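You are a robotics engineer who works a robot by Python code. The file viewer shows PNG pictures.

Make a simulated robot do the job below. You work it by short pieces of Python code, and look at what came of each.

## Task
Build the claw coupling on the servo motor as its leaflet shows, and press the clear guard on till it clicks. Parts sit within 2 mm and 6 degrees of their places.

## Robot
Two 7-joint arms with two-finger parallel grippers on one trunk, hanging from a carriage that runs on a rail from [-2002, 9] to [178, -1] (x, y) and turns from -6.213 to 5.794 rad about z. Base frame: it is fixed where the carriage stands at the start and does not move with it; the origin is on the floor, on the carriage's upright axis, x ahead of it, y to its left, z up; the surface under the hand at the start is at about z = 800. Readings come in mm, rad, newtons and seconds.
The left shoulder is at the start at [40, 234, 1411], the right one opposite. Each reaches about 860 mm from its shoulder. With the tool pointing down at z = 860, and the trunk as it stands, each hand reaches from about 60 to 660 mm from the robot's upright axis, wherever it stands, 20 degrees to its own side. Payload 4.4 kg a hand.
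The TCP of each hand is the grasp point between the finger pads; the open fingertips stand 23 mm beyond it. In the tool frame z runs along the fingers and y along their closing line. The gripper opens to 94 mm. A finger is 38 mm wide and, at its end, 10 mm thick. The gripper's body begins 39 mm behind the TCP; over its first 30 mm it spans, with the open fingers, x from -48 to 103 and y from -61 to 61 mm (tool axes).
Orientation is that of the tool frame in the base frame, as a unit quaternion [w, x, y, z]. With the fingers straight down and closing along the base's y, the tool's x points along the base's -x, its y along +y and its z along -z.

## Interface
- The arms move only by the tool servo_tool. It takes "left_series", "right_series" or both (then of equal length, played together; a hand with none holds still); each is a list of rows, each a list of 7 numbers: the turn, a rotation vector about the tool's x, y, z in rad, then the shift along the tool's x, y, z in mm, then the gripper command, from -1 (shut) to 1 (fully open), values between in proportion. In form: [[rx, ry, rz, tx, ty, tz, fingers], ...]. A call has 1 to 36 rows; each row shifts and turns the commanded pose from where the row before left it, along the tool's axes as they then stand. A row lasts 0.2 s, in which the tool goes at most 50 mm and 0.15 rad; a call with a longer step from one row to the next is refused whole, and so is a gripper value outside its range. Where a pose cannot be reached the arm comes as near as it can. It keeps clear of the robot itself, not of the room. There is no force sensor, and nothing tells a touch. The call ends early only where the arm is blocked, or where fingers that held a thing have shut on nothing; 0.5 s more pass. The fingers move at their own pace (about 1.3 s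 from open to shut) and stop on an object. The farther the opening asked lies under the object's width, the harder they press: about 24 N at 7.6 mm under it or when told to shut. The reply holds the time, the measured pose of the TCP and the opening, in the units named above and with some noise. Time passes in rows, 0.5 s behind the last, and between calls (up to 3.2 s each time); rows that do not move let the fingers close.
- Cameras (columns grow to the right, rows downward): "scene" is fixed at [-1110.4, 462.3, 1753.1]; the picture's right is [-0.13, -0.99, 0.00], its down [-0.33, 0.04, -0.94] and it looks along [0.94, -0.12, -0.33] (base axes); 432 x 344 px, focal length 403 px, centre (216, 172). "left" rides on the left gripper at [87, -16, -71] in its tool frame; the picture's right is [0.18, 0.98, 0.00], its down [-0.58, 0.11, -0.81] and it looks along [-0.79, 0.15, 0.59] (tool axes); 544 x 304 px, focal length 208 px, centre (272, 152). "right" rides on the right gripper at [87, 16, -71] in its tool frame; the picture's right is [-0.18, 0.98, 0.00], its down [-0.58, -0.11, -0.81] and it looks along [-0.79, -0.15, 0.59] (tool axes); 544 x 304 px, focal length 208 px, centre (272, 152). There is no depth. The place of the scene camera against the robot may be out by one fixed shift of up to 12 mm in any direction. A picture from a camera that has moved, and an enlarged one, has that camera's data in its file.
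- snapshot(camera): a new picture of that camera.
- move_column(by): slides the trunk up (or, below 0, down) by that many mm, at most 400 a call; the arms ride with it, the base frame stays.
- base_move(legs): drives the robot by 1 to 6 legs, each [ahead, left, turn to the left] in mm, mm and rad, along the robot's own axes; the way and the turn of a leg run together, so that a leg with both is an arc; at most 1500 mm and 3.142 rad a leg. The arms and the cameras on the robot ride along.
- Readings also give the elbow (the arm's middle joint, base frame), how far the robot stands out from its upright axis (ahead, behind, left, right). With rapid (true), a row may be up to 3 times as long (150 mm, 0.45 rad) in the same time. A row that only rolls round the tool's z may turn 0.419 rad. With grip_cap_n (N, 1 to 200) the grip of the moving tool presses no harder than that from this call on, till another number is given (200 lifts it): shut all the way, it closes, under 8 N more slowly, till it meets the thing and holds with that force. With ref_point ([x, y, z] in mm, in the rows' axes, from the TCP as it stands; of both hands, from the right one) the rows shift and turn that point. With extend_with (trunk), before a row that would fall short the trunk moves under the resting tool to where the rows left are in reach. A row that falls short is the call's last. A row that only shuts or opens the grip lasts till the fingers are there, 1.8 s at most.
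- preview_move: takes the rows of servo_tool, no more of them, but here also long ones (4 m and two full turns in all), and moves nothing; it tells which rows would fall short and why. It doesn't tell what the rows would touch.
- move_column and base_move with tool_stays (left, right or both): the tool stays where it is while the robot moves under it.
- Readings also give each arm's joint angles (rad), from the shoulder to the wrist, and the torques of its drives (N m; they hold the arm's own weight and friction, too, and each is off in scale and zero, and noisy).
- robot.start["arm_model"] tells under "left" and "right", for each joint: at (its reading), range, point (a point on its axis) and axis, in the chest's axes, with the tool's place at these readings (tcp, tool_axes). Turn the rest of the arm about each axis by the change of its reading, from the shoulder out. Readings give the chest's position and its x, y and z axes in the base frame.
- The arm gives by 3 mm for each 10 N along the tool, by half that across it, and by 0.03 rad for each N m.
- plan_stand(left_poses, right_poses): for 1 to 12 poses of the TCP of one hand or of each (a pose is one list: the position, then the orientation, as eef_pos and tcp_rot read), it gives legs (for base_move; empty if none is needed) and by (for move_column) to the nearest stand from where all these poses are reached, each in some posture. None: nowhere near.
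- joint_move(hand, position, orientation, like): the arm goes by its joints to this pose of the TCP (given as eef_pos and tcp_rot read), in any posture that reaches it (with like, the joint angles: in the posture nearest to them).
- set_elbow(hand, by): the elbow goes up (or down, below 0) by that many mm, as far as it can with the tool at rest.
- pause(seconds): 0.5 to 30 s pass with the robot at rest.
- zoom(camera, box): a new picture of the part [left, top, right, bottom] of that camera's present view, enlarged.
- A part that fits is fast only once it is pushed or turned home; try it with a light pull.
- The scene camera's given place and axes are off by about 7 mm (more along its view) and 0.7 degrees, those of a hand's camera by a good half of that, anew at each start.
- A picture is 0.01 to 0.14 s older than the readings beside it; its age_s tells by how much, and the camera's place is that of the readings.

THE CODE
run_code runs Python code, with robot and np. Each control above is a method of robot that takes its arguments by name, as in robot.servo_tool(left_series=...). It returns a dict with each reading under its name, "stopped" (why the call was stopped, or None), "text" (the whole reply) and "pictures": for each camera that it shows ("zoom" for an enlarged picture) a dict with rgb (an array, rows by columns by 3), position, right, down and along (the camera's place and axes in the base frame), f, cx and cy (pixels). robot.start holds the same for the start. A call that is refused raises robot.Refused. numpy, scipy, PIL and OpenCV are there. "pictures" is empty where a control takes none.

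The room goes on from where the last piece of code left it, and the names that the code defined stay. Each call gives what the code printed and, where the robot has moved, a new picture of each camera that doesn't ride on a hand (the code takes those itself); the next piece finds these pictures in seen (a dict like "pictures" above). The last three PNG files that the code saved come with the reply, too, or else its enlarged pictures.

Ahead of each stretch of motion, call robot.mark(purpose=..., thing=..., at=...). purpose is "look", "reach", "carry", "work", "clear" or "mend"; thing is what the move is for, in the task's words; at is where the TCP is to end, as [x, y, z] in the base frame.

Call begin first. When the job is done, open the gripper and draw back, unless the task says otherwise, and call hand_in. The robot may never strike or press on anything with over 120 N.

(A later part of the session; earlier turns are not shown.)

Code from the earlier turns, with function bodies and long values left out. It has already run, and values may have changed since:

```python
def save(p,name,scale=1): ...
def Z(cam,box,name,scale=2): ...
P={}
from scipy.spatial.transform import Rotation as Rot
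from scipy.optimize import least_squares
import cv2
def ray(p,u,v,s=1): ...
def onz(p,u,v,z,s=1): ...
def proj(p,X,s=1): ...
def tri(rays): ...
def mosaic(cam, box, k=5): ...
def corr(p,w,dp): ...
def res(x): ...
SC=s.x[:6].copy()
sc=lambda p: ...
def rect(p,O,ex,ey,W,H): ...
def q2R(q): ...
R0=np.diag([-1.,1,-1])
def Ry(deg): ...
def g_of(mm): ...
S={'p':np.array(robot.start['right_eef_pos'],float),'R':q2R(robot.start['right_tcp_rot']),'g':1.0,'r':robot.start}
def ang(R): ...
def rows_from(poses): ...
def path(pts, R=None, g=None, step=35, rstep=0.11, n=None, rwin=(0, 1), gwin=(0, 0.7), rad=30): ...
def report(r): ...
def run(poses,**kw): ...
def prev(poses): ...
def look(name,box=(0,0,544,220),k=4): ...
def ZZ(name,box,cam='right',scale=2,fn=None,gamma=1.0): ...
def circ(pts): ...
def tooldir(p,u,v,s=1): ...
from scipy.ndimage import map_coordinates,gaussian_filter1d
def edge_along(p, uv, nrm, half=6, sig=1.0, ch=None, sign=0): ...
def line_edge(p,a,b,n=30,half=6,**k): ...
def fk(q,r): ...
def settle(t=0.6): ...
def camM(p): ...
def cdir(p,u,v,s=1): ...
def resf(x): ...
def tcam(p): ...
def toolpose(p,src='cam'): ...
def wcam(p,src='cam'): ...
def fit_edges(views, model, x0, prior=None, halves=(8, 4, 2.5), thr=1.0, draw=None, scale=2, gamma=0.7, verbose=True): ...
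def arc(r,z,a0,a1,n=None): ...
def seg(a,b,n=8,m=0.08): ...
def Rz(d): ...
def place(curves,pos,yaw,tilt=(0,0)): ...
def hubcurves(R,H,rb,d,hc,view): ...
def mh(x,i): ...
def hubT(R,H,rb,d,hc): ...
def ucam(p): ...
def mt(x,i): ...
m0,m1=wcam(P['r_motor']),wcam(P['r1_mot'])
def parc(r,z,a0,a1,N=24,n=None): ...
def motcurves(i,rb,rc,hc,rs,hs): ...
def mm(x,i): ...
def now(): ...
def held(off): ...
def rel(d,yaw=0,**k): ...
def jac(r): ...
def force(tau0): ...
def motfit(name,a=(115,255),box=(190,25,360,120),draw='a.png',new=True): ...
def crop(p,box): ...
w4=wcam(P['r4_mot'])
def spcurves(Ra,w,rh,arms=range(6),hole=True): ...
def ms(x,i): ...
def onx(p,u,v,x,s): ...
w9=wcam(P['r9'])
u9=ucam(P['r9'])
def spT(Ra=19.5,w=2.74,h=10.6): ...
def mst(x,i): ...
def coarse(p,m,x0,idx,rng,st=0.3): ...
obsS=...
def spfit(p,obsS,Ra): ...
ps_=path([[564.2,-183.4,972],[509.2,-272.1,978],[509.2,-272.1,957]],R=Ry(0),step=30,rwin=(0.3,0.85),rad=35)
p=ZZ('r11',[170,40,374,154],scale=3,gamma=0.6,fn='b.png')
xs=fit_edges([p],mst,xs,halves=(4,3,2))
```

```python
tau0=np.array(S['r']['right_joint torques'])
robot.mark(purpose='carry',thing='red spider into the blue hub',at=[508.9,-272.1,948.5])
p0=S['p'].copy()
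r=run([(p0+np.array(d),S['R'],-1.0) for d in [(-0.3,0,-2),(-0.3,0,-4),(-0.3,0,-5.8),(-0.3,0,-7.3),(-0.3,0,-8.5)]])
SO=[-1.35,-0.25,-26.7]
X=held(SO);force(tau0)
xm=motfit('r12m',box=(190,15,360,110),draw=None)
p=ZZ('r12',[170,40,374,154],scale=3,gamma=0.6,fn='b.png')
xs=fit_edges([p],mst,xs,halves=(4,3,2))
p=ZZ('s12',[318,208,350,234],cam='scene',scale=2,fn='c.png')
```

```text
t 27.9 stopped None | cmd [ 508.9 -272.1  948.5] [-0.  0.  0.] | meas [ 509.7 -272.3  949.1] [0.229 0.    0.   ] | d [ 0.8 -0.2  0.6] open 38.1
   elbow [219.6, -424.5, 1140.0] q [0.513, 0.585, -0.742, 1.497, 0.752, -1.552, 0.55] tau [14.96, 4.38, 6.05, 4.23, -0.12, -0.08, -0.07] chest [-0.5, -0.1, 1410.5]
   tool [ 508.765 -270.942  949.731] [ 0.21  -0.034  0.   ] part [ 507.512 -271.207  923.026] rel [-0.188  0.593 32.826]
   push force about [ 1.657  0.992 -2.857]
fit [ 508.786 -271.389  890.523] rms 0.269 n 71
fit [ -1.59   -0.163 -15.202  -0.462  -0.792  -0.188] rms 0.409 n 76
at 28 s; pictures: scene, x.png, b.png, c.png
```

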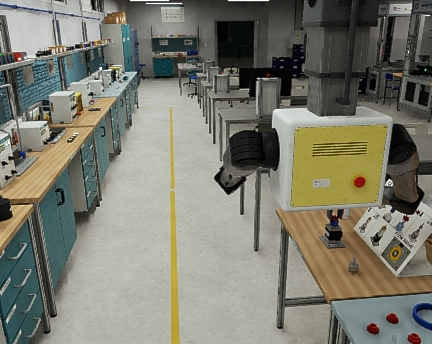

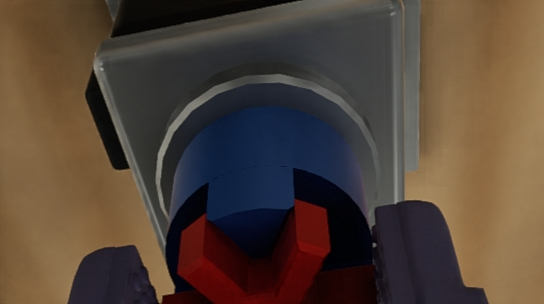

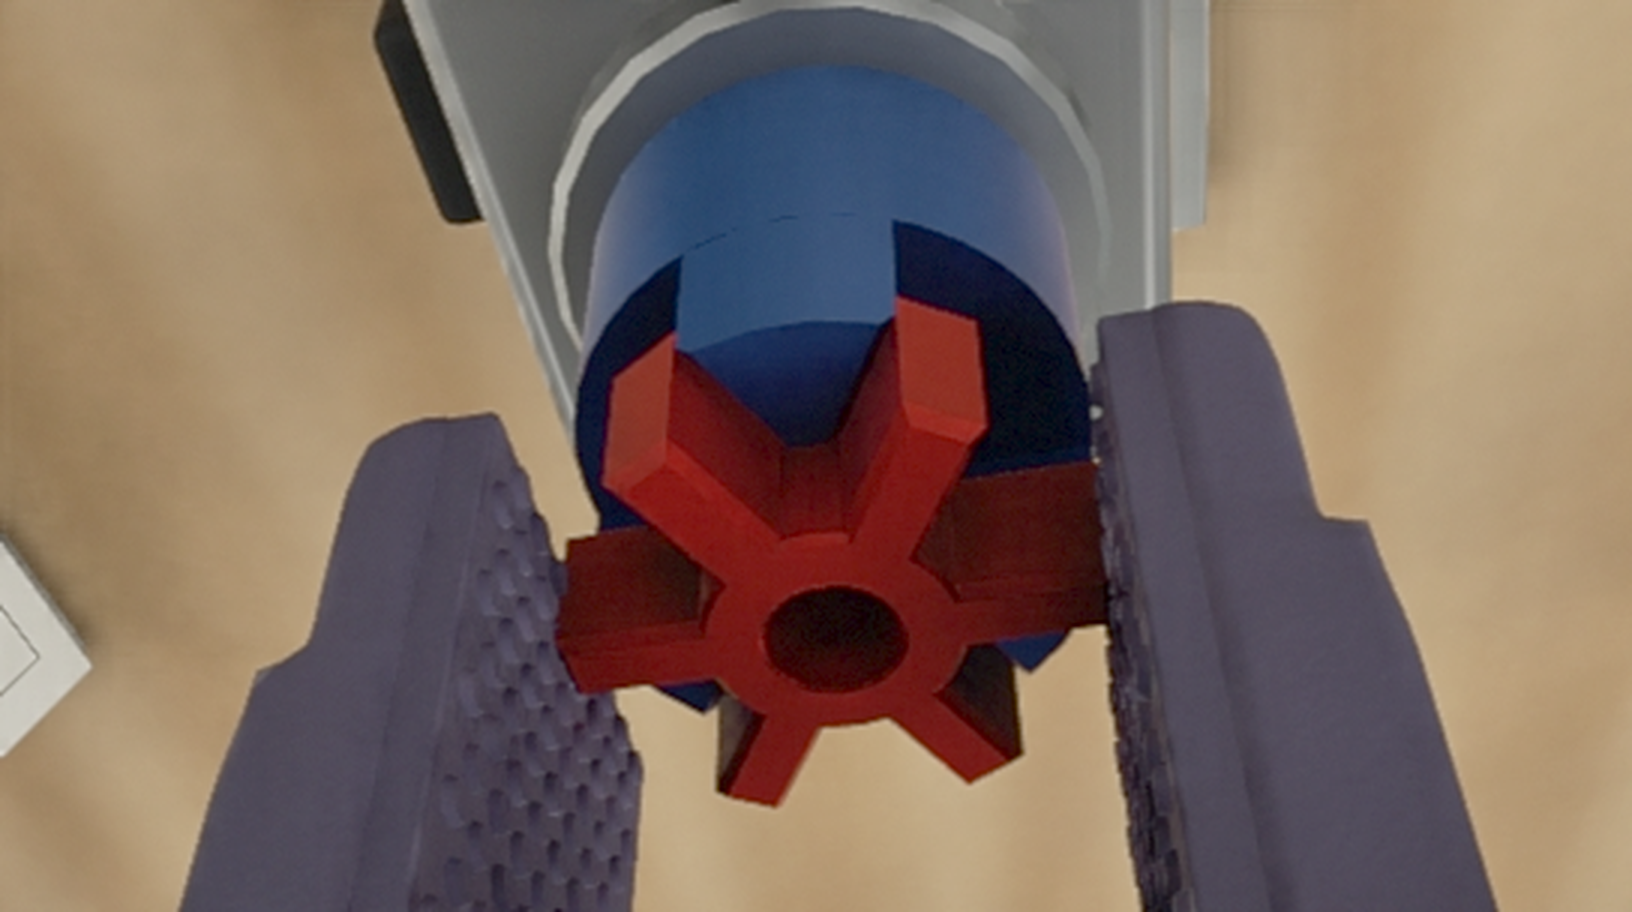

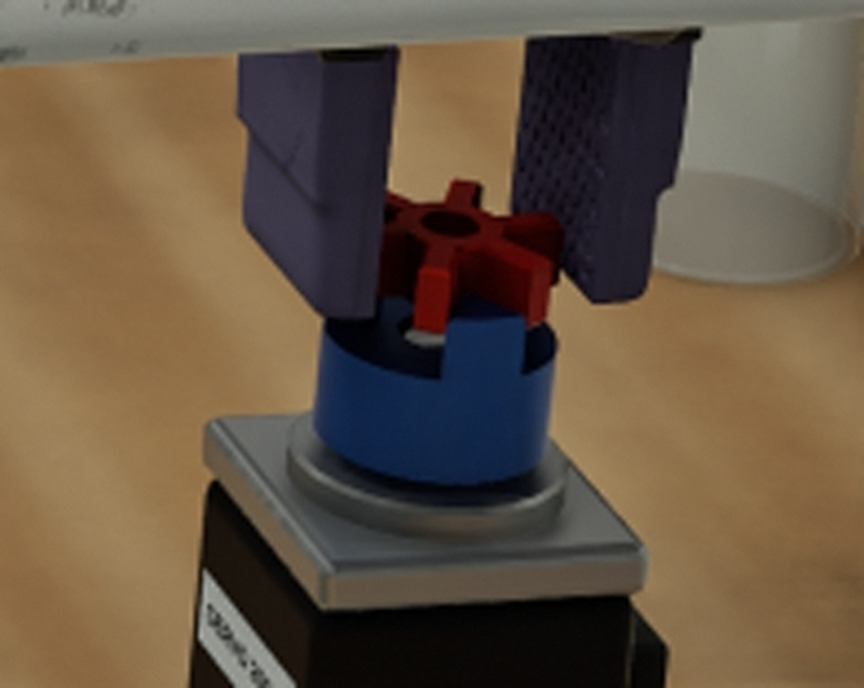

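```python
robot.mark(purpose='carry',thing='red spider into the blue hub',at=[509,-272.1,945])
r=run(rel([0.2,0,-3.5],n=3))
X=held(SO);force(tau0)
xm=motfit('r13m',box=(190,15,360,110),draw=None)
p=ZZ('r13',[170,40,374,154],scale=2,gamma=0.6,fn='b.png')
xs=fit_edges([p],mst,xs,halves=(4,3,2))
p=ZZ('s13',[318,208,350,234],cam='scene',scale=2,fn='c.png')
```

```text
t 28.7 stopped None | cmd [ 509.1 -272.1  945. ] [-0.  0.  0.] | meas [ 509.6 -272.4  950.5] [0.229 0.    0.   ] | d [ 0.5 -0.3  5.5] open 38.1
   elbow [221.1, -423.0, 1138.6] q [0.515, 0.581, -0.742, 1.491, 0.754, -1.55, 0.546] tau [12.47, 4.13, 4.75, 2.28, -0.48, 0.36, -0.07] chest [-0.5, -0.3, 1410.6]
   tool [ 509.531 -269.897  948.98 ] [ 0.124  0.037 -0.093] part [ 508.239 -270.127  922.277] rel [ 0.539  1.673 32.077]
   push force about [  4.864   0.867 -11.281]
fit [ 507.758 -270.139  890.288] rms 0.235 n 71
fit [ -1.594  -0.173 -15.196  -0.465  -0.806  -0.265] rms 0.394 n 76
at 29 s; pictures: scene, x.png, b.png, c.png
```

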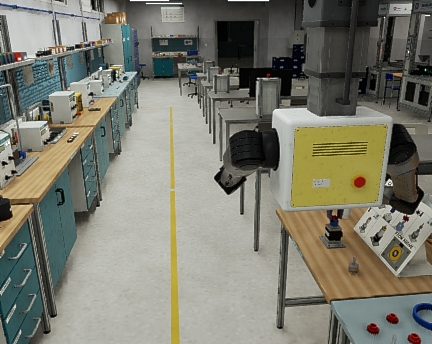

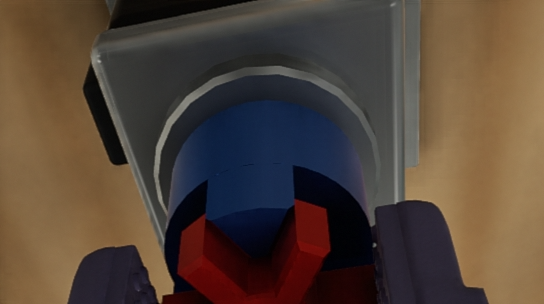

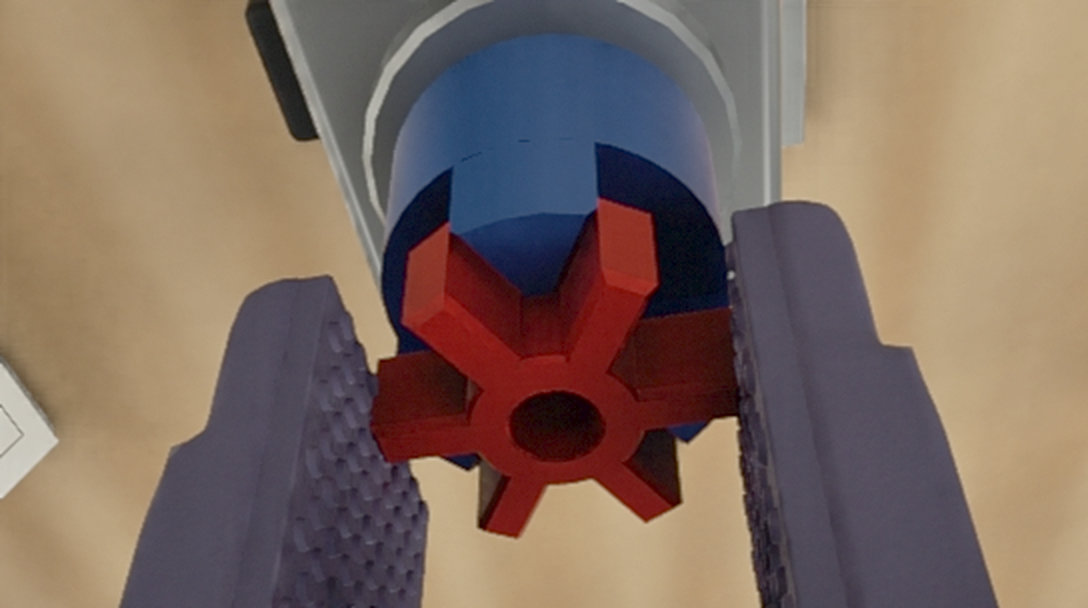

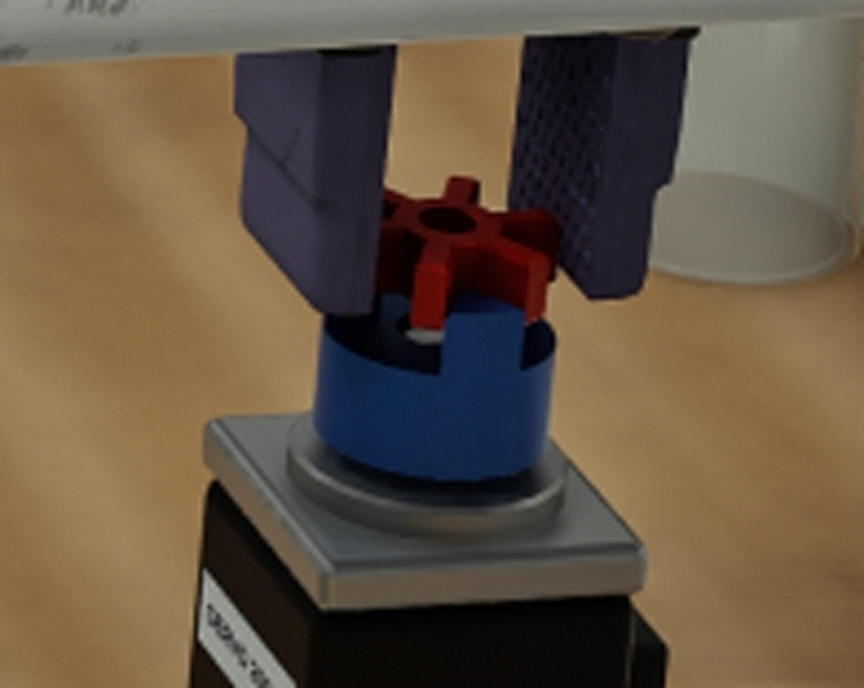

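```python
robot.mark(purpose='clear',thing='red spider',at=[509,-272.1,949])
p0=S['p'].copy()
r=run([(p0+[0,0,3.3],S['R'],-1.0),(p0+[0,0,3.6],S['R'],g_of(50)),(p0+[0,0,3.6],S['R'],g_of(50))])
p=ZZ('r14',[170,40,374,154],scale=2,gamma=0.6,fn='b.png')
p=ZZ('s14',[318,208,350,234],cam='scene',scale=2,fn='c.png')
```

```text
t 29.8 stopped None | cmd [ 509.1 -272.1  948.6] [-0.  0.  0.] | meas [ 509.8 -273.3  948.9] [ 0.229 -0.    -0.115] | d [ 0.7 -1.2  0.3] open 49.9
   elbow [219.1, -421.5, 1139.6] q [0.515, 0.583, -0.742, 1.487, 0.754, -1.548, 0.543] tau [15.03, 4.69, 6.52, 5.2, -0.17, -0.05, -0.04] chest [-0.6, -0.1, 1410.4]
at 30 s; pictures: scene, b.png, c.png
```

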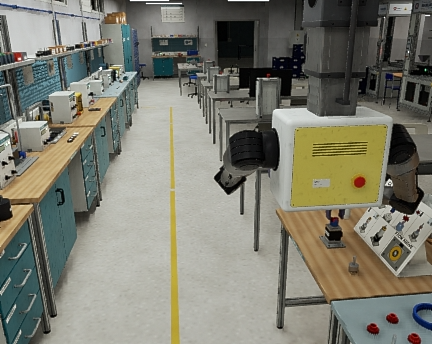

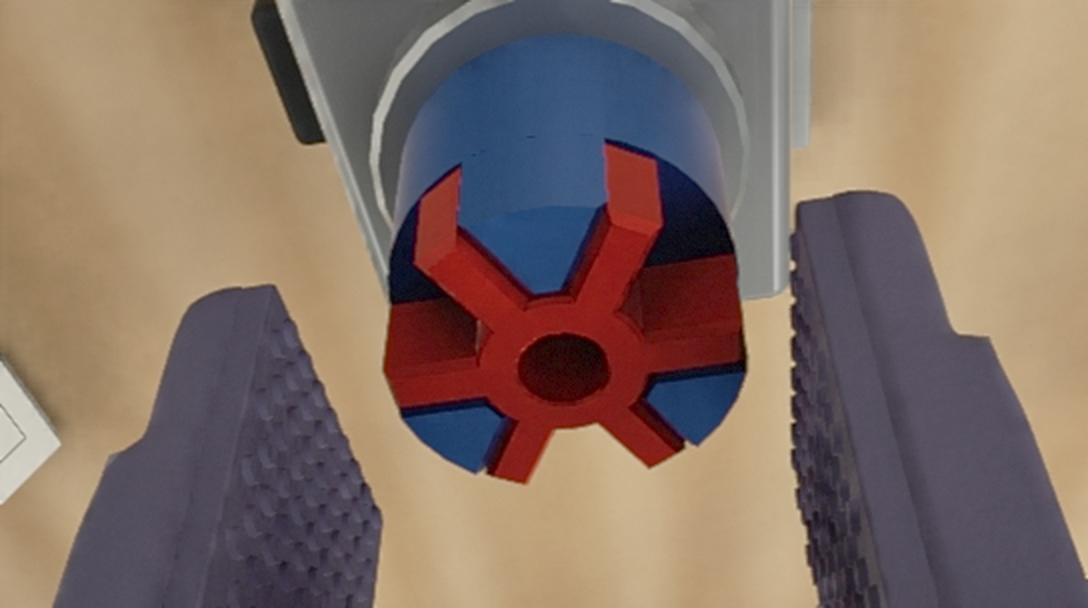

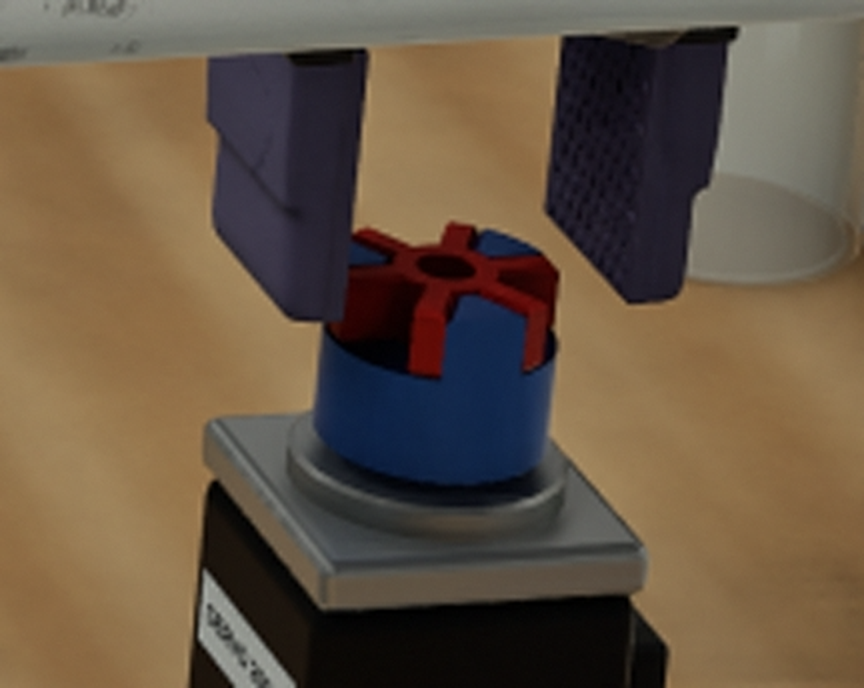

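```python
known=[((P['s_motor'],684,112,3),[507.7,-271.8,912.2]),((P['s_spider'],653,444,3),[564.2,-182.55,810.4]),((P['s_hubs'],686,246,3),[383.5,-341.7,818.6]),((P['s_motor'],673,237,3),[507.7,-271.8,890.2])]
def f(x):
    o=list((x[3:]-SC[3:])/8)
    for a,X in known: o+=list((proj(corr(a[0],x[:3],x[3:]),np.array(X),a[3])[0]-a[1:3])/a[3]/a[0]['f']*2000/0.3)
    return o
s=least_squares(f,SC);SC=s.x;print(SC,s.fun)
sh=sc(P['s_hubs'])
def greyS(x,i):
    H0,H1,HS,rs=x[3:7];d=3.0
    gap=np.degrees(np.arcsin(d/20))+30
    cam=[arc(20,H1,25,285)+0,arc(rs,HS,70,235,12)]
    c=place(cam,(x[0],x[1],798.6),0)
    e=lambda a,z:(20*np.cos(np.radians(a)),20*np.sin(np.radians(a)),z)
    c+=place([arc(20,H0,180-gap+4,180+gap-4),seg(e(180-gap,2),e(180-gap,H0)),seg(e(180+gap,2),e(180+gap,H0))],(x[0],x[1],798.6),x[2])
    for a in(62,242): c+=place([seg(e(a,14),e(a,30)),seg(np.array(e(a,0))*rs/20+[0,0,45],np.array(e(a,0))*rs/20+[0,0,68])],(x[0],x[1],798.6),0)
    return sh,c
c=onz(sh,553,660,798.6+32,3);print(c)
o,d=ray(sh,585,410,3);k=(c[:2]-o[:2])@d[:2]/(d[:2]@d[:2]);print(o+k*d)
xg=fit_edges([P['s_hubs']],greyS,[c[0],c[1],-23,12,32,(o+k*d)[2]-798.6,6],prior=lambda x:[(x[3]-12)/0.1],draw=['a.png'],scale=3,halves=(4,3,2))
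```

```text
[ 0.007  0.006  0.013 -1.406  4.815  5.377] [-0.473  0.272  0.841  0.784 -0.575 -0.175  0.892 -0.388  0.251 -0.219 -0.568]
[ 263.033 -265.07   830.6  ]
[ 262.994 -265.142  869.894]
fit [ 263.733 -265.504  -17.73    11.998   31.483   70.621    5.859] rms 0.308 n 116
at 30 s; pictures: a.png
```

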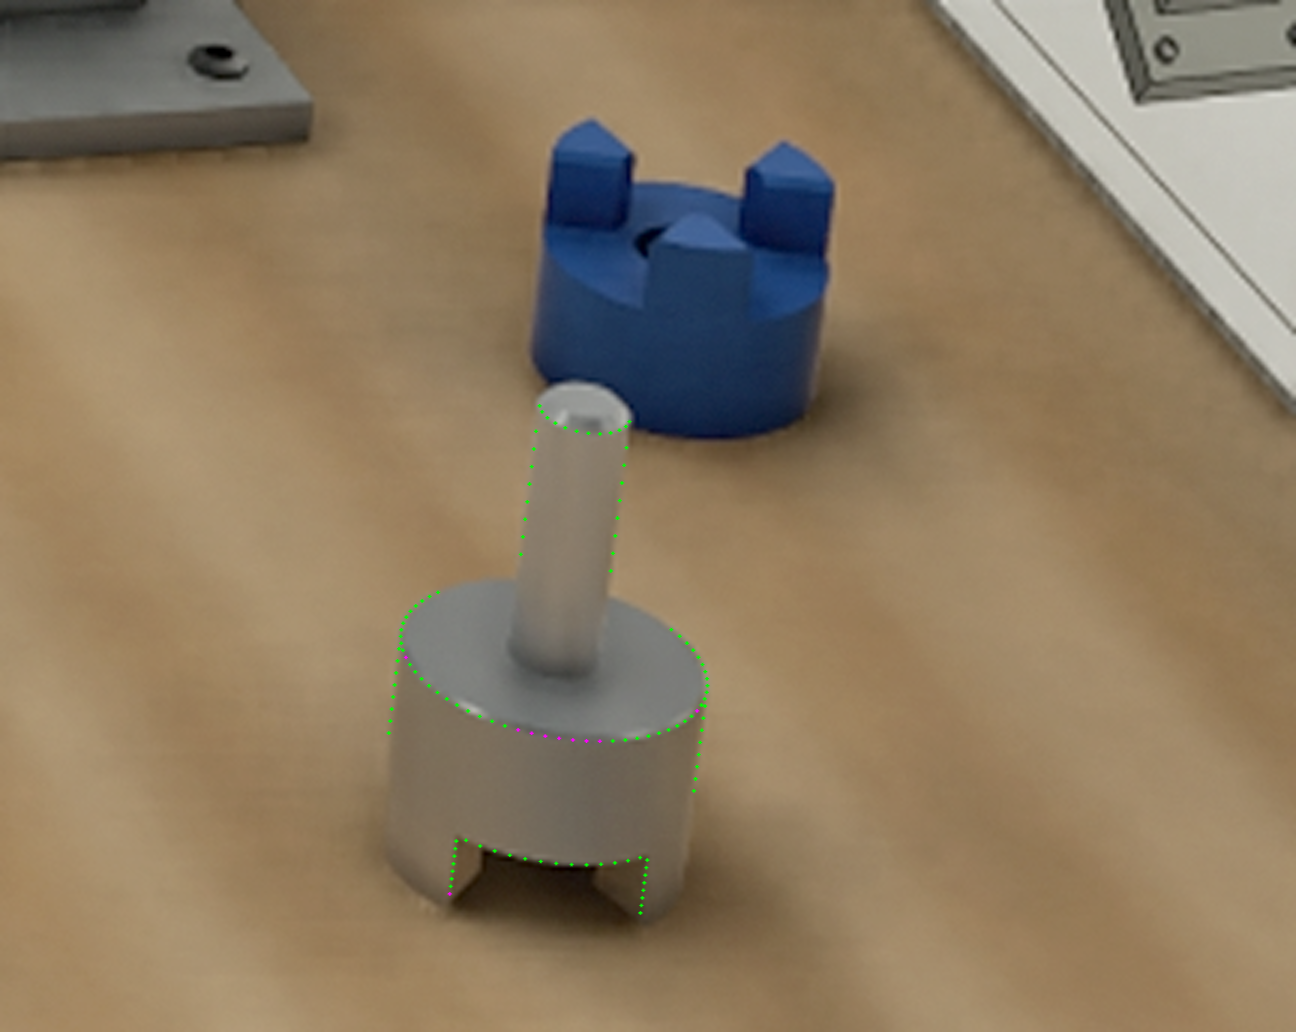

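```python
robot.mark(purpose='reach',thing='grey hub with output shaft',at=[263.7,-265.5,852])
ps_=path([[509.1,-272.1,975],[263.7,-265.5,935],[263.7,-265.5,852]],R=Ry(-17.7),g=g_of(60),step=36,rwin=(0.15,0.75),gwin=(0,0.4),rad=35)
prev(ps_)
r=run(ps_)
settle(0.5)
p=ZZ('r15',[160,42,384,167],scale=3,gamma=0.7,fn='a.png')
print(toolpose(p)[0],ang(toolpose(p)[1]))
```

```text
every row is in reach
t 32.8 stopped None | cmd [ 263.7 -265.5  852. ] [  0.    0.  -17.7] | meas [ 265.6 -265.1  851.3] [  0.      0.    -17.492] | d [ 1.9  0.4 -0.7] open 58.6
   elbow [36.1, -473.7, 1119.7] q [-0.089, 0.749, -0.73, 1.909, 0.48, -1.323, 1.091] tau [4.54, 7.59, 4.07, 5.68, -0.21, -0.13, 0.01] chest [-0.7, 0.0, 1409.9]
t 33.3 stopped None | cmd [ 263.7 -265.5  852. ] [  0.    0.  -17.7] | meas [ 265.7 -265.3  851.6] [  0.      0.    -17.492] | d [ 2.   0.2 -0.4] open 58.6
   elbow [36.1, -473.7, 1119.7] q [-0.089, 0.749, -0.73, 1.909, 0.48, -1.323, 1.093] tau [4.9, 7.37, 4.2, 5.59, -0.14, -0.06, -0.01] chest [-0.6, -0.1, 1409.9]
[ 264.626 -264.323  850.754] [ -0.14    0.074 -17.483]
at 33 s; pictures: scene, a.png
```

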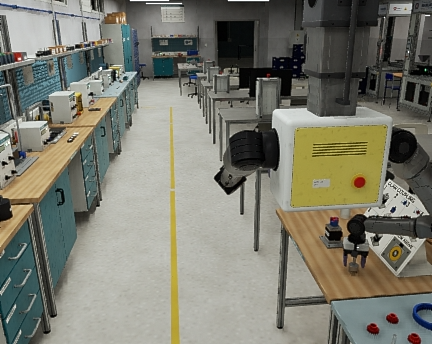

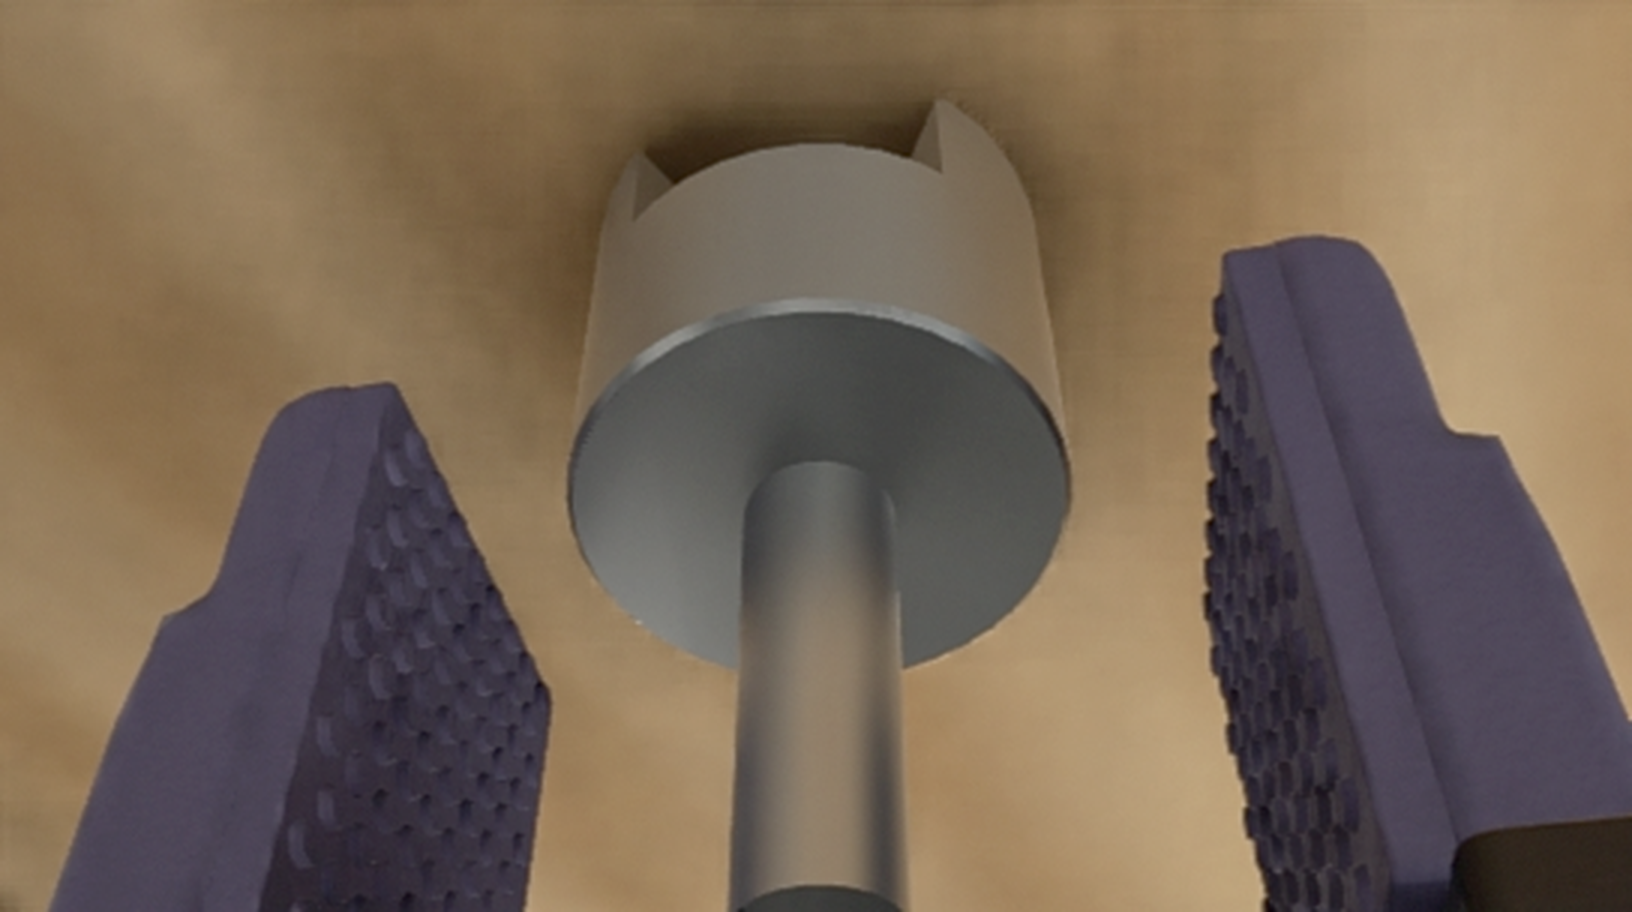

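```python
E_=lambda a,z,r=20:(r*np.cos(np.radians(a)),r*np.sin(np.radians(a)),z)
def greyC(H0=12,H1=31.4,gap=38.6,grip=False):
    c=[arc(20,H0,180-gap+4,180+gap-4),seg(E_(180-gap,2),E_(180-gap,H0)),seg(E_(180+gap,2),E_(180+gap,H0)),arc(20,H1,125,215),arc(19.4,H1+.6,125,215)]
    c+=[arc(19.4,H1+.6,15,45),arc(19.4,H1+.6,-62,-33),arc(6,H1+.6,120,220,10)]
    if not grip: c+=[arc(20,H1,60,90),arc(20,H1,252,282)]
    return c
p=P['r15']
def mg(x,i): return ucam(p),place(greyC(12,*x[6:8]),x[:3],x[3],x[4:6])
xg=coarse(p,mg,[0,-1,-52.2,0,0,0,31.4,38.6],[0,1],[4,3])
xg=fit_edges([p],mg,xg,halves=(4,2,1.5),draw=['a.png'],scale=3,prior=lambda x:x[4:6]/0.1)
t,R=toolpose(p);print(t+R@R0@xg[:3],t)
```

```text
fit [ -0.546  -1.363 -53.007  -0.593  -0.01   -0.01   31.427  38.549] rms 0.225 n 97
[ 263.566 -265.39   797.748] [ 264.626 -264.323  850.754]
at 33 s; pictures: a.png
```

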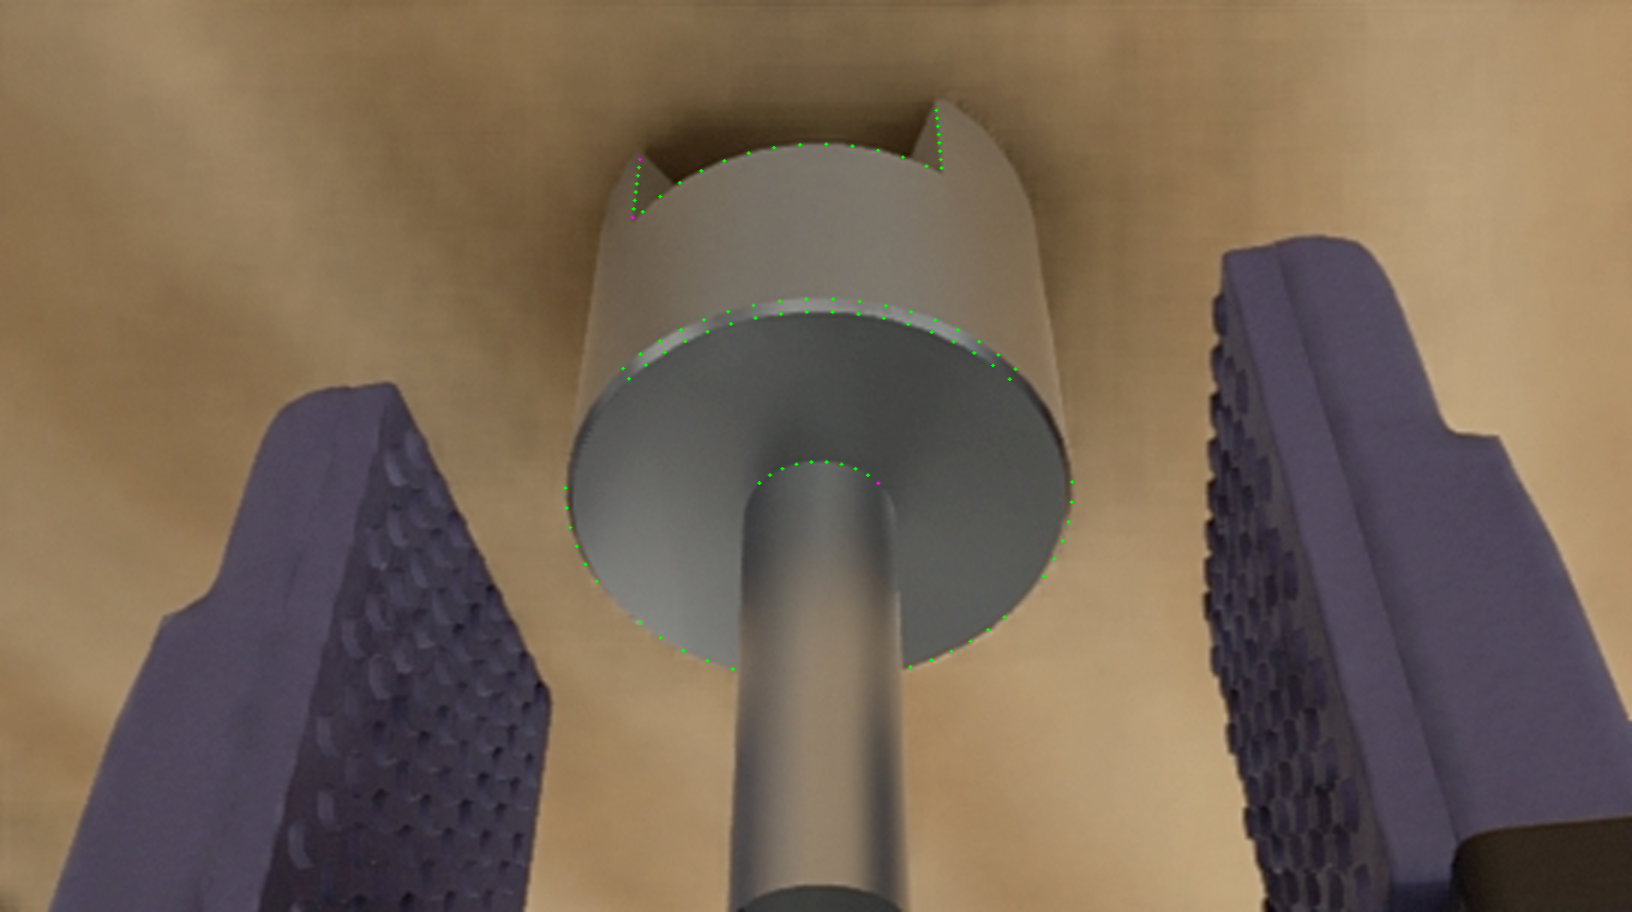

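```python
robot.mark(purpose='reach',thing='grey hub with output shaft',at=[263.3,-266.2,838])
ps_=rel([-0.4,-0.7,-14.0],g=g_of(50),n=3,gwin=(0,1))
ps_+= [(ps_[-1][0],ps_[-1][1],-1.0)]*2
r=run(ps_)
p=ZZ('r16',[175,55,369,163],scale=1,gamma=0.7,fn='x.png')
print(toolpose(p)[0],ang(toolpose(p)[1]))
def mg(x,i): return ucam(p),place(greyC(12,31.43,38.55,True),x[:3],x[3],x[4:6])
xg=coarse(p,mg,[0,-.25,-39,-0.5,0,0],[0,2],[2.4,2.4])
xg=fit_edges([p],mg,xg,halves=(4,2,1.5),draw=['a.png'],scale=3,prior=lambda x:x[4:6]/0.5)
```

```text
t 35.4 stopped None | cmd [ 263.3 -266.2  838. ] [  0.    0.  -17.7] | meas [ 263.7 -265.9  836.5] [ -0.131  -0.096 -17.719] | d [ 0.4  0.3 -1.5] open 38.7
   elbow [38.2, -470.4, 1117.8] q [-0.091, 0.73, -0.737, 1.862, 0.466, -1.292, 1.082] tau [4.89, 7.0, 4.03, 5.55, -0.14, -0.01, -0.01] chest [-0.6, -0.1, 1409.9]
[ 264.258 -264.973  836.738] [ -0.077  -0.06  -17.687]
fit [  0.247  -0.244 -38.121  -0.224  -0.059  -0.068] rms 0.184 n 85
at 35 s; pictures: scene, x.png, a.png
```

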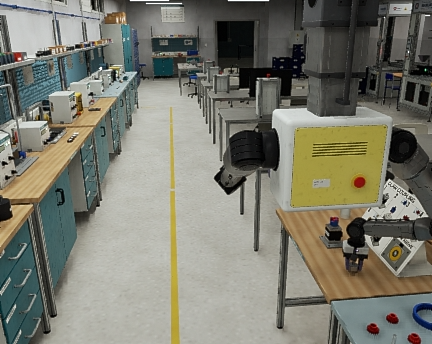

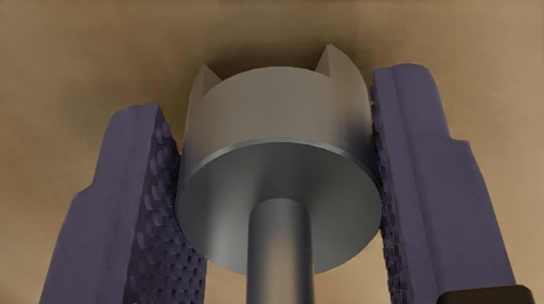

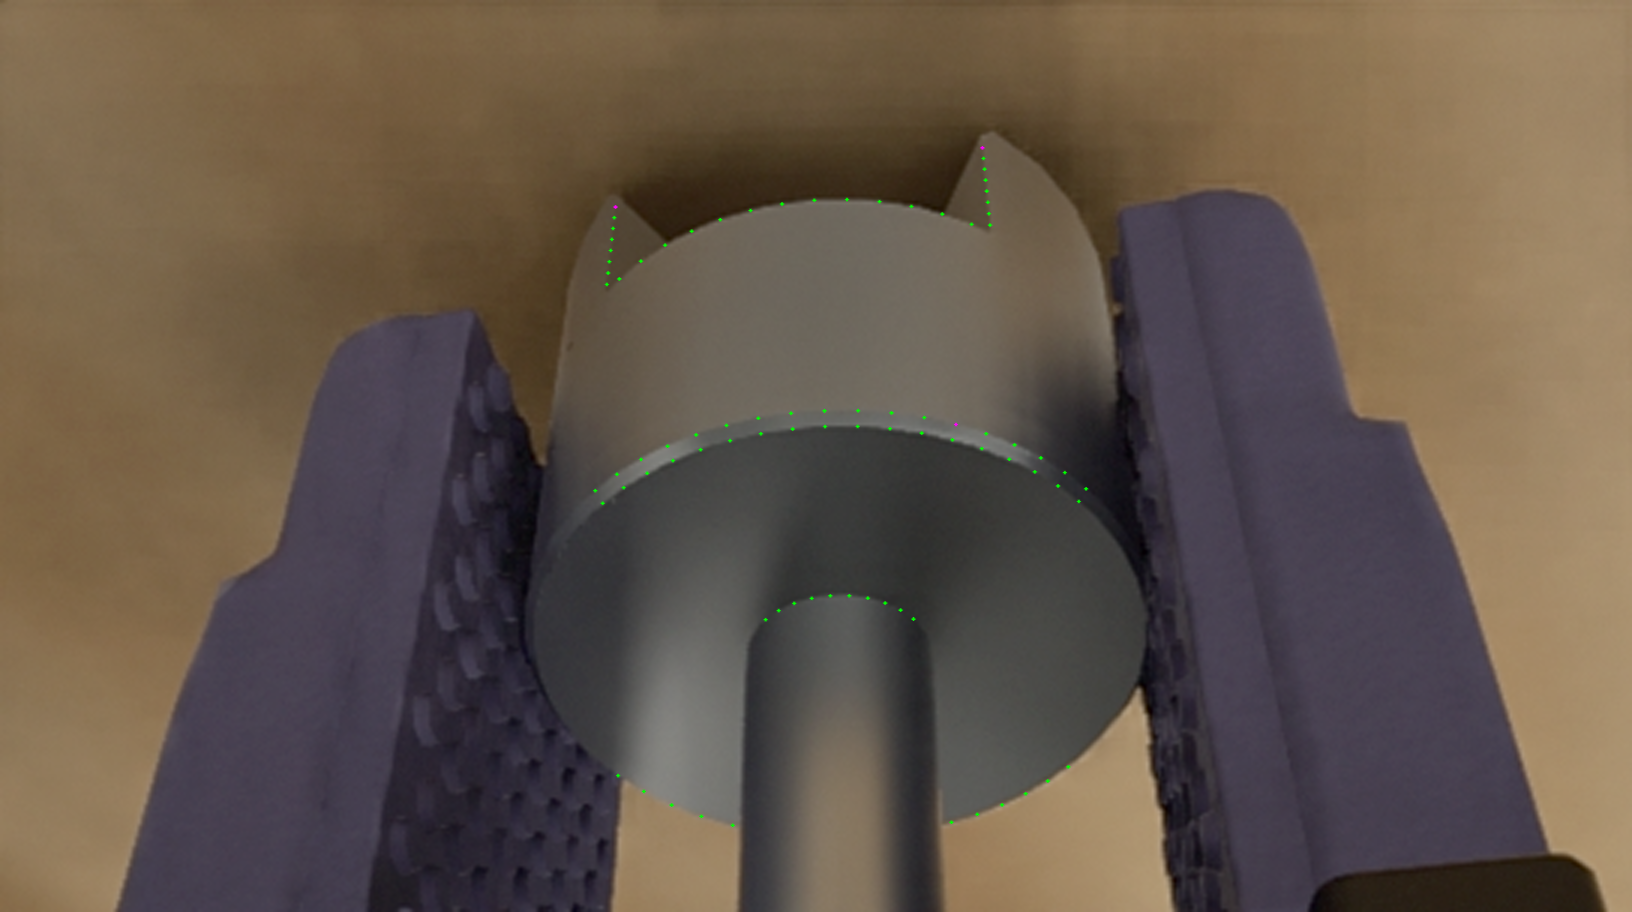

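```python
GO=xg[:3].copy()
robot.mark(purpose='carry',thing='grey hub into the spider',at=[507.4,-272.2,968.6])
ps_=path([[268,-266.2,960],[507.4,-272.2,1000],[507.4,-272.2,968.6]],R=Ry(0),step=36,rwin=(0.15,0.8),rad=70)
r=run(ps_)
settle(0.5)
X=held(GO)
xm=motfit('r17m',box=(190,8,360,103),draw=None)
p=ZZ('r17',[160,30,384,155],scale=3,gamma=0.6,fn='b.png')
xg=fit_edges([p],mg,xg,halves=(4,2,1.5),prior=lambda x:x[4:6]/0.5)
print('offset',X-xm)
p=P['r17m']
def mb(x,i): return ucam(p),place([arc(20,0.5,115,240),arc(20,20,112,135),arc(20,20,222,245),seg(E_(180-21.4,20),E_(180-21.4,30.5)),seg(E_(180+21.4,20),E_(180+21.4,30.5))],x[:3],x[3])
t,R=toolpose(p);x0=np.r_[R0@R.T@(xm+[0,0,3]-t),-0.4];print(x0)
xb=fit_edges([p],mb,x0,halves=(4,2,1.5),draw=['a.png'],prior=lambda x:[(x[2]-x0[2])/.3])
```

```text
t 38.5 stopped None | cmd [ 507.4 -272.2  968.6] [-0.  0.  0.] | meas [ 506.9 -270.   968. ] [ 0.115  0.229 -0.344] | d [-0.5  2.2 -0.6] open 38.6
   elbow [219.8, -427.4, 1147.9] q [0.522, 0.6, -0.738, 1.546, 0.773, -1.59, 0.578] tau [15.45, 4.86, 7.25, 5.31, -0.22, 0.02, 0.01] chest [-0.7, -0.1, 1410.7]
t 39.0 stopped None | cmd [ 507.4 -272.2  968.6] [-0.  0.  0.] | meas [ 506.8 -269.9  968.4] [ 0.23   0.228 -0.344] | d [-0.6  2.3 -0.2] open 38.7
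   elbow [219.8, -427.4, 1147.9] q [0.522, 0.6, -0.737, 1.548, 0.773, -1.59, 0.578] tau [15.46, 5.32, 6.88, 5.28, -0.16, -0.07, -0.02] chest [-0.7, -0.1, 1410.7]
   tool [ 504.448 -268.598  969.068] [ 0.187  0.066 -0.314] part [ 504.818 -268.8    930.948] rel [-2.882  3.    40.748]
fit [ 506.821 -270.972  890.67 ] rms 0.334 n 71
fit [  0.29   -0.156 -38.193   0.169   0.075  -0.032] rms 0.175 n 86
offset [-2.002  2.172 40.277]
[  2.14   -2.448 -75.402  -0.4  ]
fit [  1.975  -2.322 -75.301  -0.021] rms 0.269 n 50
at 39 s; pictures: scene, x.png, b.png, a.png
```

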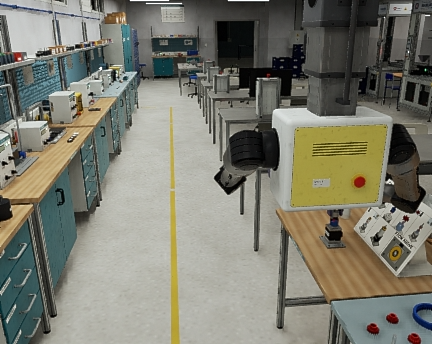

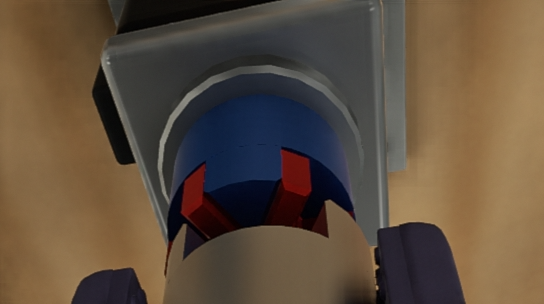

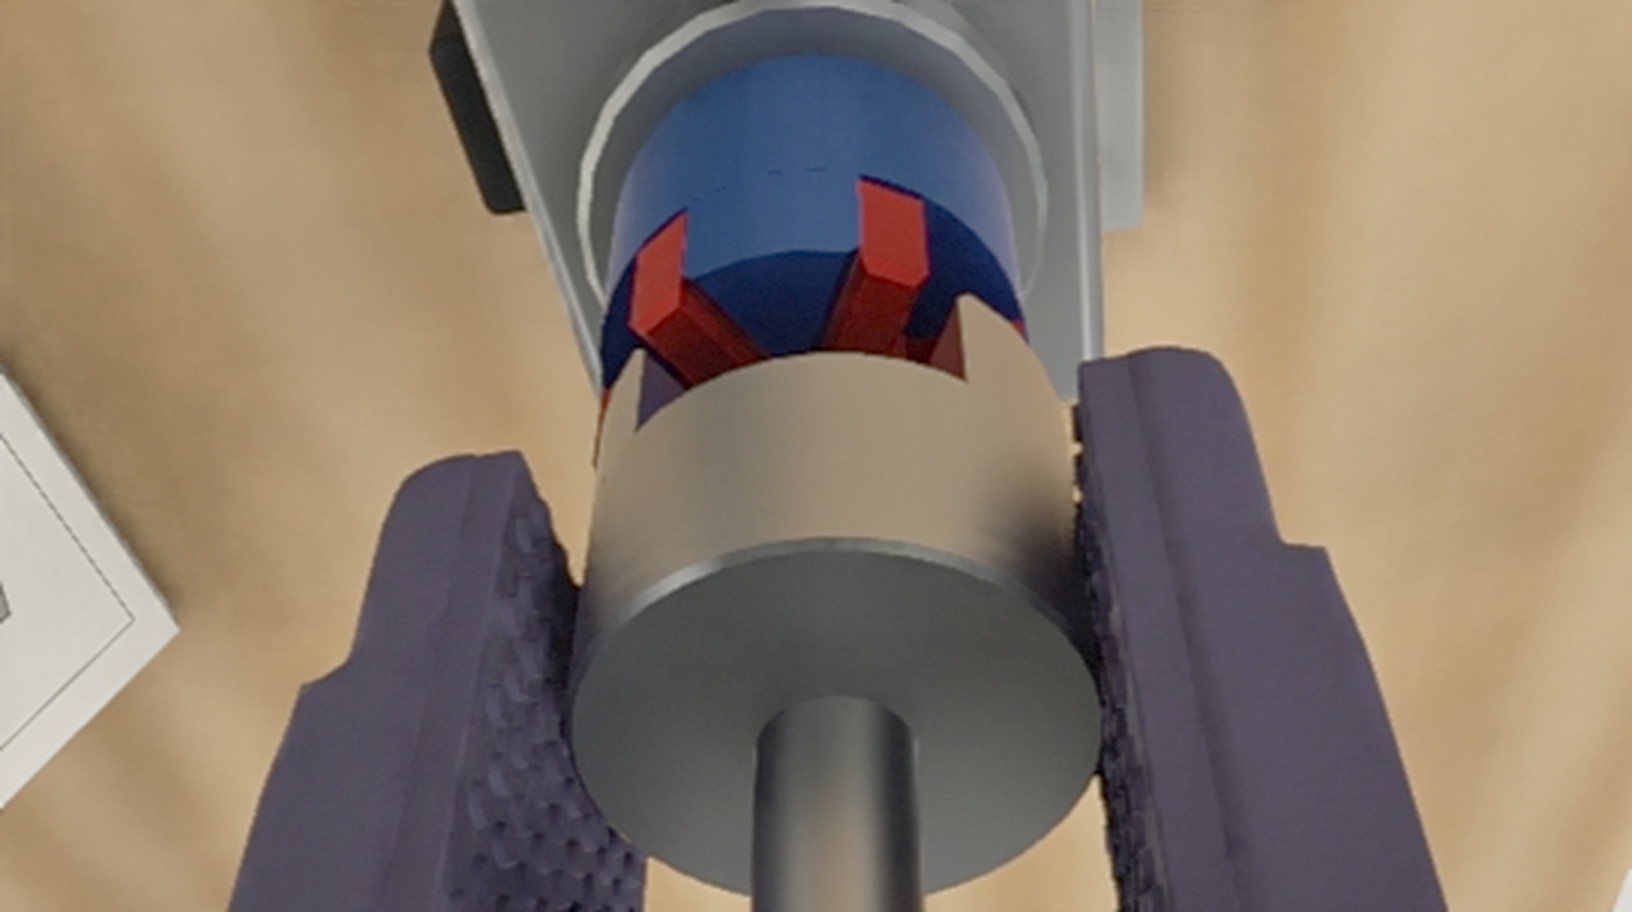

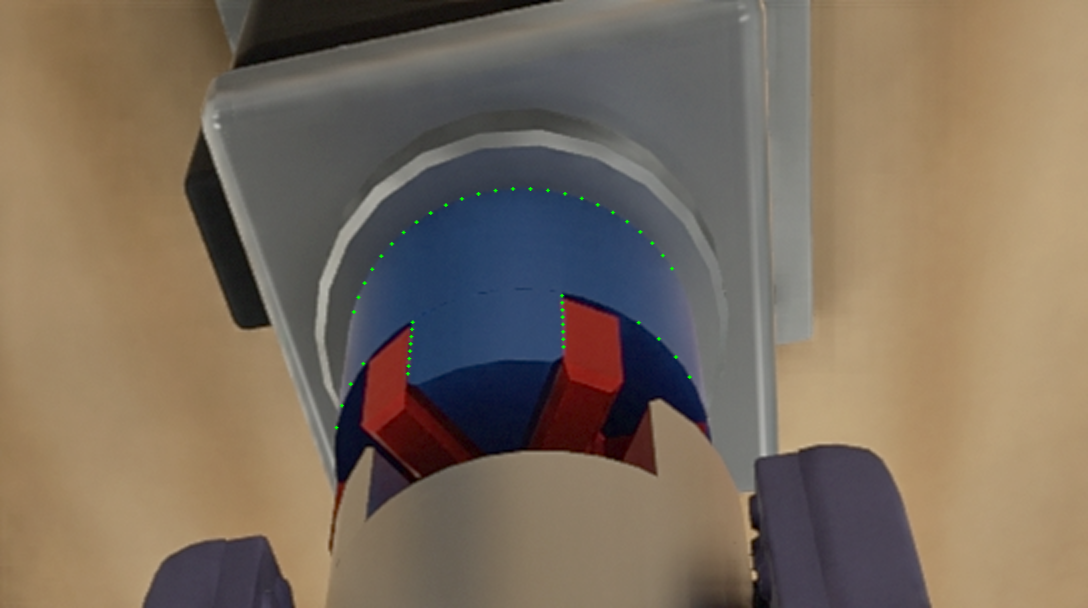

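```python
robot.mark(purpose='carry',thing='grey hub into the spider',at=[508,-272.5,965])
r=run(rel([1.1,-1.4,-3.3],n=3))
X=held(GO)
xm=motfit('r18m',box=(190,8,360,103),draw=None)
print('offset',X-xm)
```

```text
t 39.8 stopped None | cmd [ 508.5 -273.6  965.3] [-0.  0.  0.] | meas [ 507.3 -274.1  965.7] [ 0.23   0.228 -0.344] | d [-1.2 -0.5  0.4] open 38.7
   elbow [219.8, -427.4, 1147.9] q [0.522, 0.602, -0.737, 1.538, 0.773, -1.583, 0.571] tau [15.07, 5.45, 7.16, 4.97, -0.17, -0.01, -0.06] chest [-0.7, -0.1, 1410.7]
   tool [ 507.621 -272.362  964.628] [ 0.087  0.017 -0.316] part [ 507.925 -272.597  926.507] rel [ 0.225 -0.797 36.307]
fit [ 508.313 -272.268  890.204] rms 0.223 n 71
offset [-0.389 -0.329 36.303]
at 40 s; pictures: scene, x.png
```

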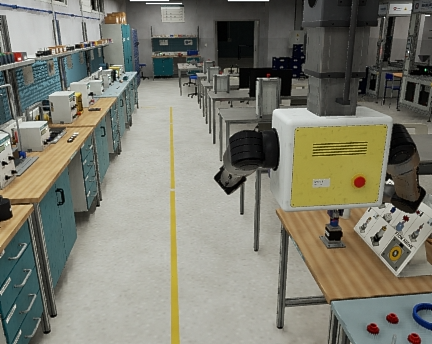

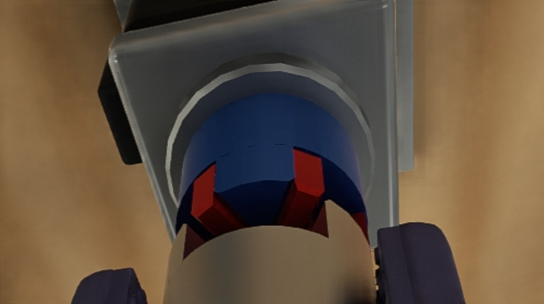

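```python
tau0=np.array([15.15,4.9,6.7,5.0,-0.17,-0.06,-0.03])
robot.mark(purpose='work',thing='grey hub pressed into the spider',at=[507.8,-272.5,951.5])
p0=S['p'].copy()
r=run([(p0+np.array(d),S['R'],-1.0) for d in [(0,0.2,-1),(0,0.4,-2.3),(0,0.5,-4),(0,0.5,-6)]])
X=held(GO);F=force(tau0)
if F[2]>-5:
    r=run(rel([-0.2,0.2,-11],n=5))
    X=held(GO);F=force(tau0)
xm=motfit('r19m',box=(190,15,360,110),draw=None)
print('offset',X-xm)
p=ZZ('r19',[160,30,384,155],scale=2,gamma=0.6,fn='b.png')
xg=fit_edges([p],mg,xg,halves=(4,2,1.5),prior=lambda x:x[4:6]/0.5)
p=ZZ('s19',[318,208,350,234],cam='scene',scale=2,fn='c.png')
```

```text
t 40.9 stopped None | cmd [ 508.5 -273.1  959.3] [-0.  0.  0.] | meas [ 508.9 -272.9  958. ] [ 0.23   0.228 -0.344] | d [ 0.4  0.2 -1.3] open 38.7
   elbow [219.7, -427.5, 1147.2] q [0.52, 0.595, -0.74, 1.517, 0.766, -1.567, 0.562] tau [15.13, 4.57, 6.98, 4.88, -0.2, -0.02, -0.03] chest [-0.6, -0.1, 1410.7]
   tool [ 508.152 -272.997  958.45 ] [ 0.176  0.068 -0.251] part [ 508.515 -273.197  920.329] rel [ 0.815 -1.397 30.129]
   push force about [ 0.864  0.296 -0.633]
t 42.1 stopped None | cmd [ 508.3 -272.9  948.3] [-0.  0.  0.] | meas [ 509.  -272.8  952. ] [-0.115  0.    -0.344] | d [0.7 0.1 3.7] open 38.7
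   elbow [223.3, -425.9, 1140.0] q [0.52, 0.586, -0.744, 1.496, 0.763, -1.559, 0.555] tau [13.2, 4.01, 5.55, 2.26, -0.68, 1.11, -0.1] chest [-1.0, -0.3, 1410.9]
   tool [ 509.395 -272.043  952.072] [-0.094 -0.057 -0.308] part [ 509.578 -272.326  913.951] rel [ 1.878 -0.526 23.751]
   push force about [  8.342   0.483 -12.344]
fit [ 508.814 -271.715  890.272] rms 0.236 n 71
offset [ 0.764 -0.611 23.68 ]
fit [  0.168  -0.202 -38.139   0.066   0.005   0.129] rms 0.161 n 86
at 42 s; pictures: scene, x.png, b.png, c.png
```

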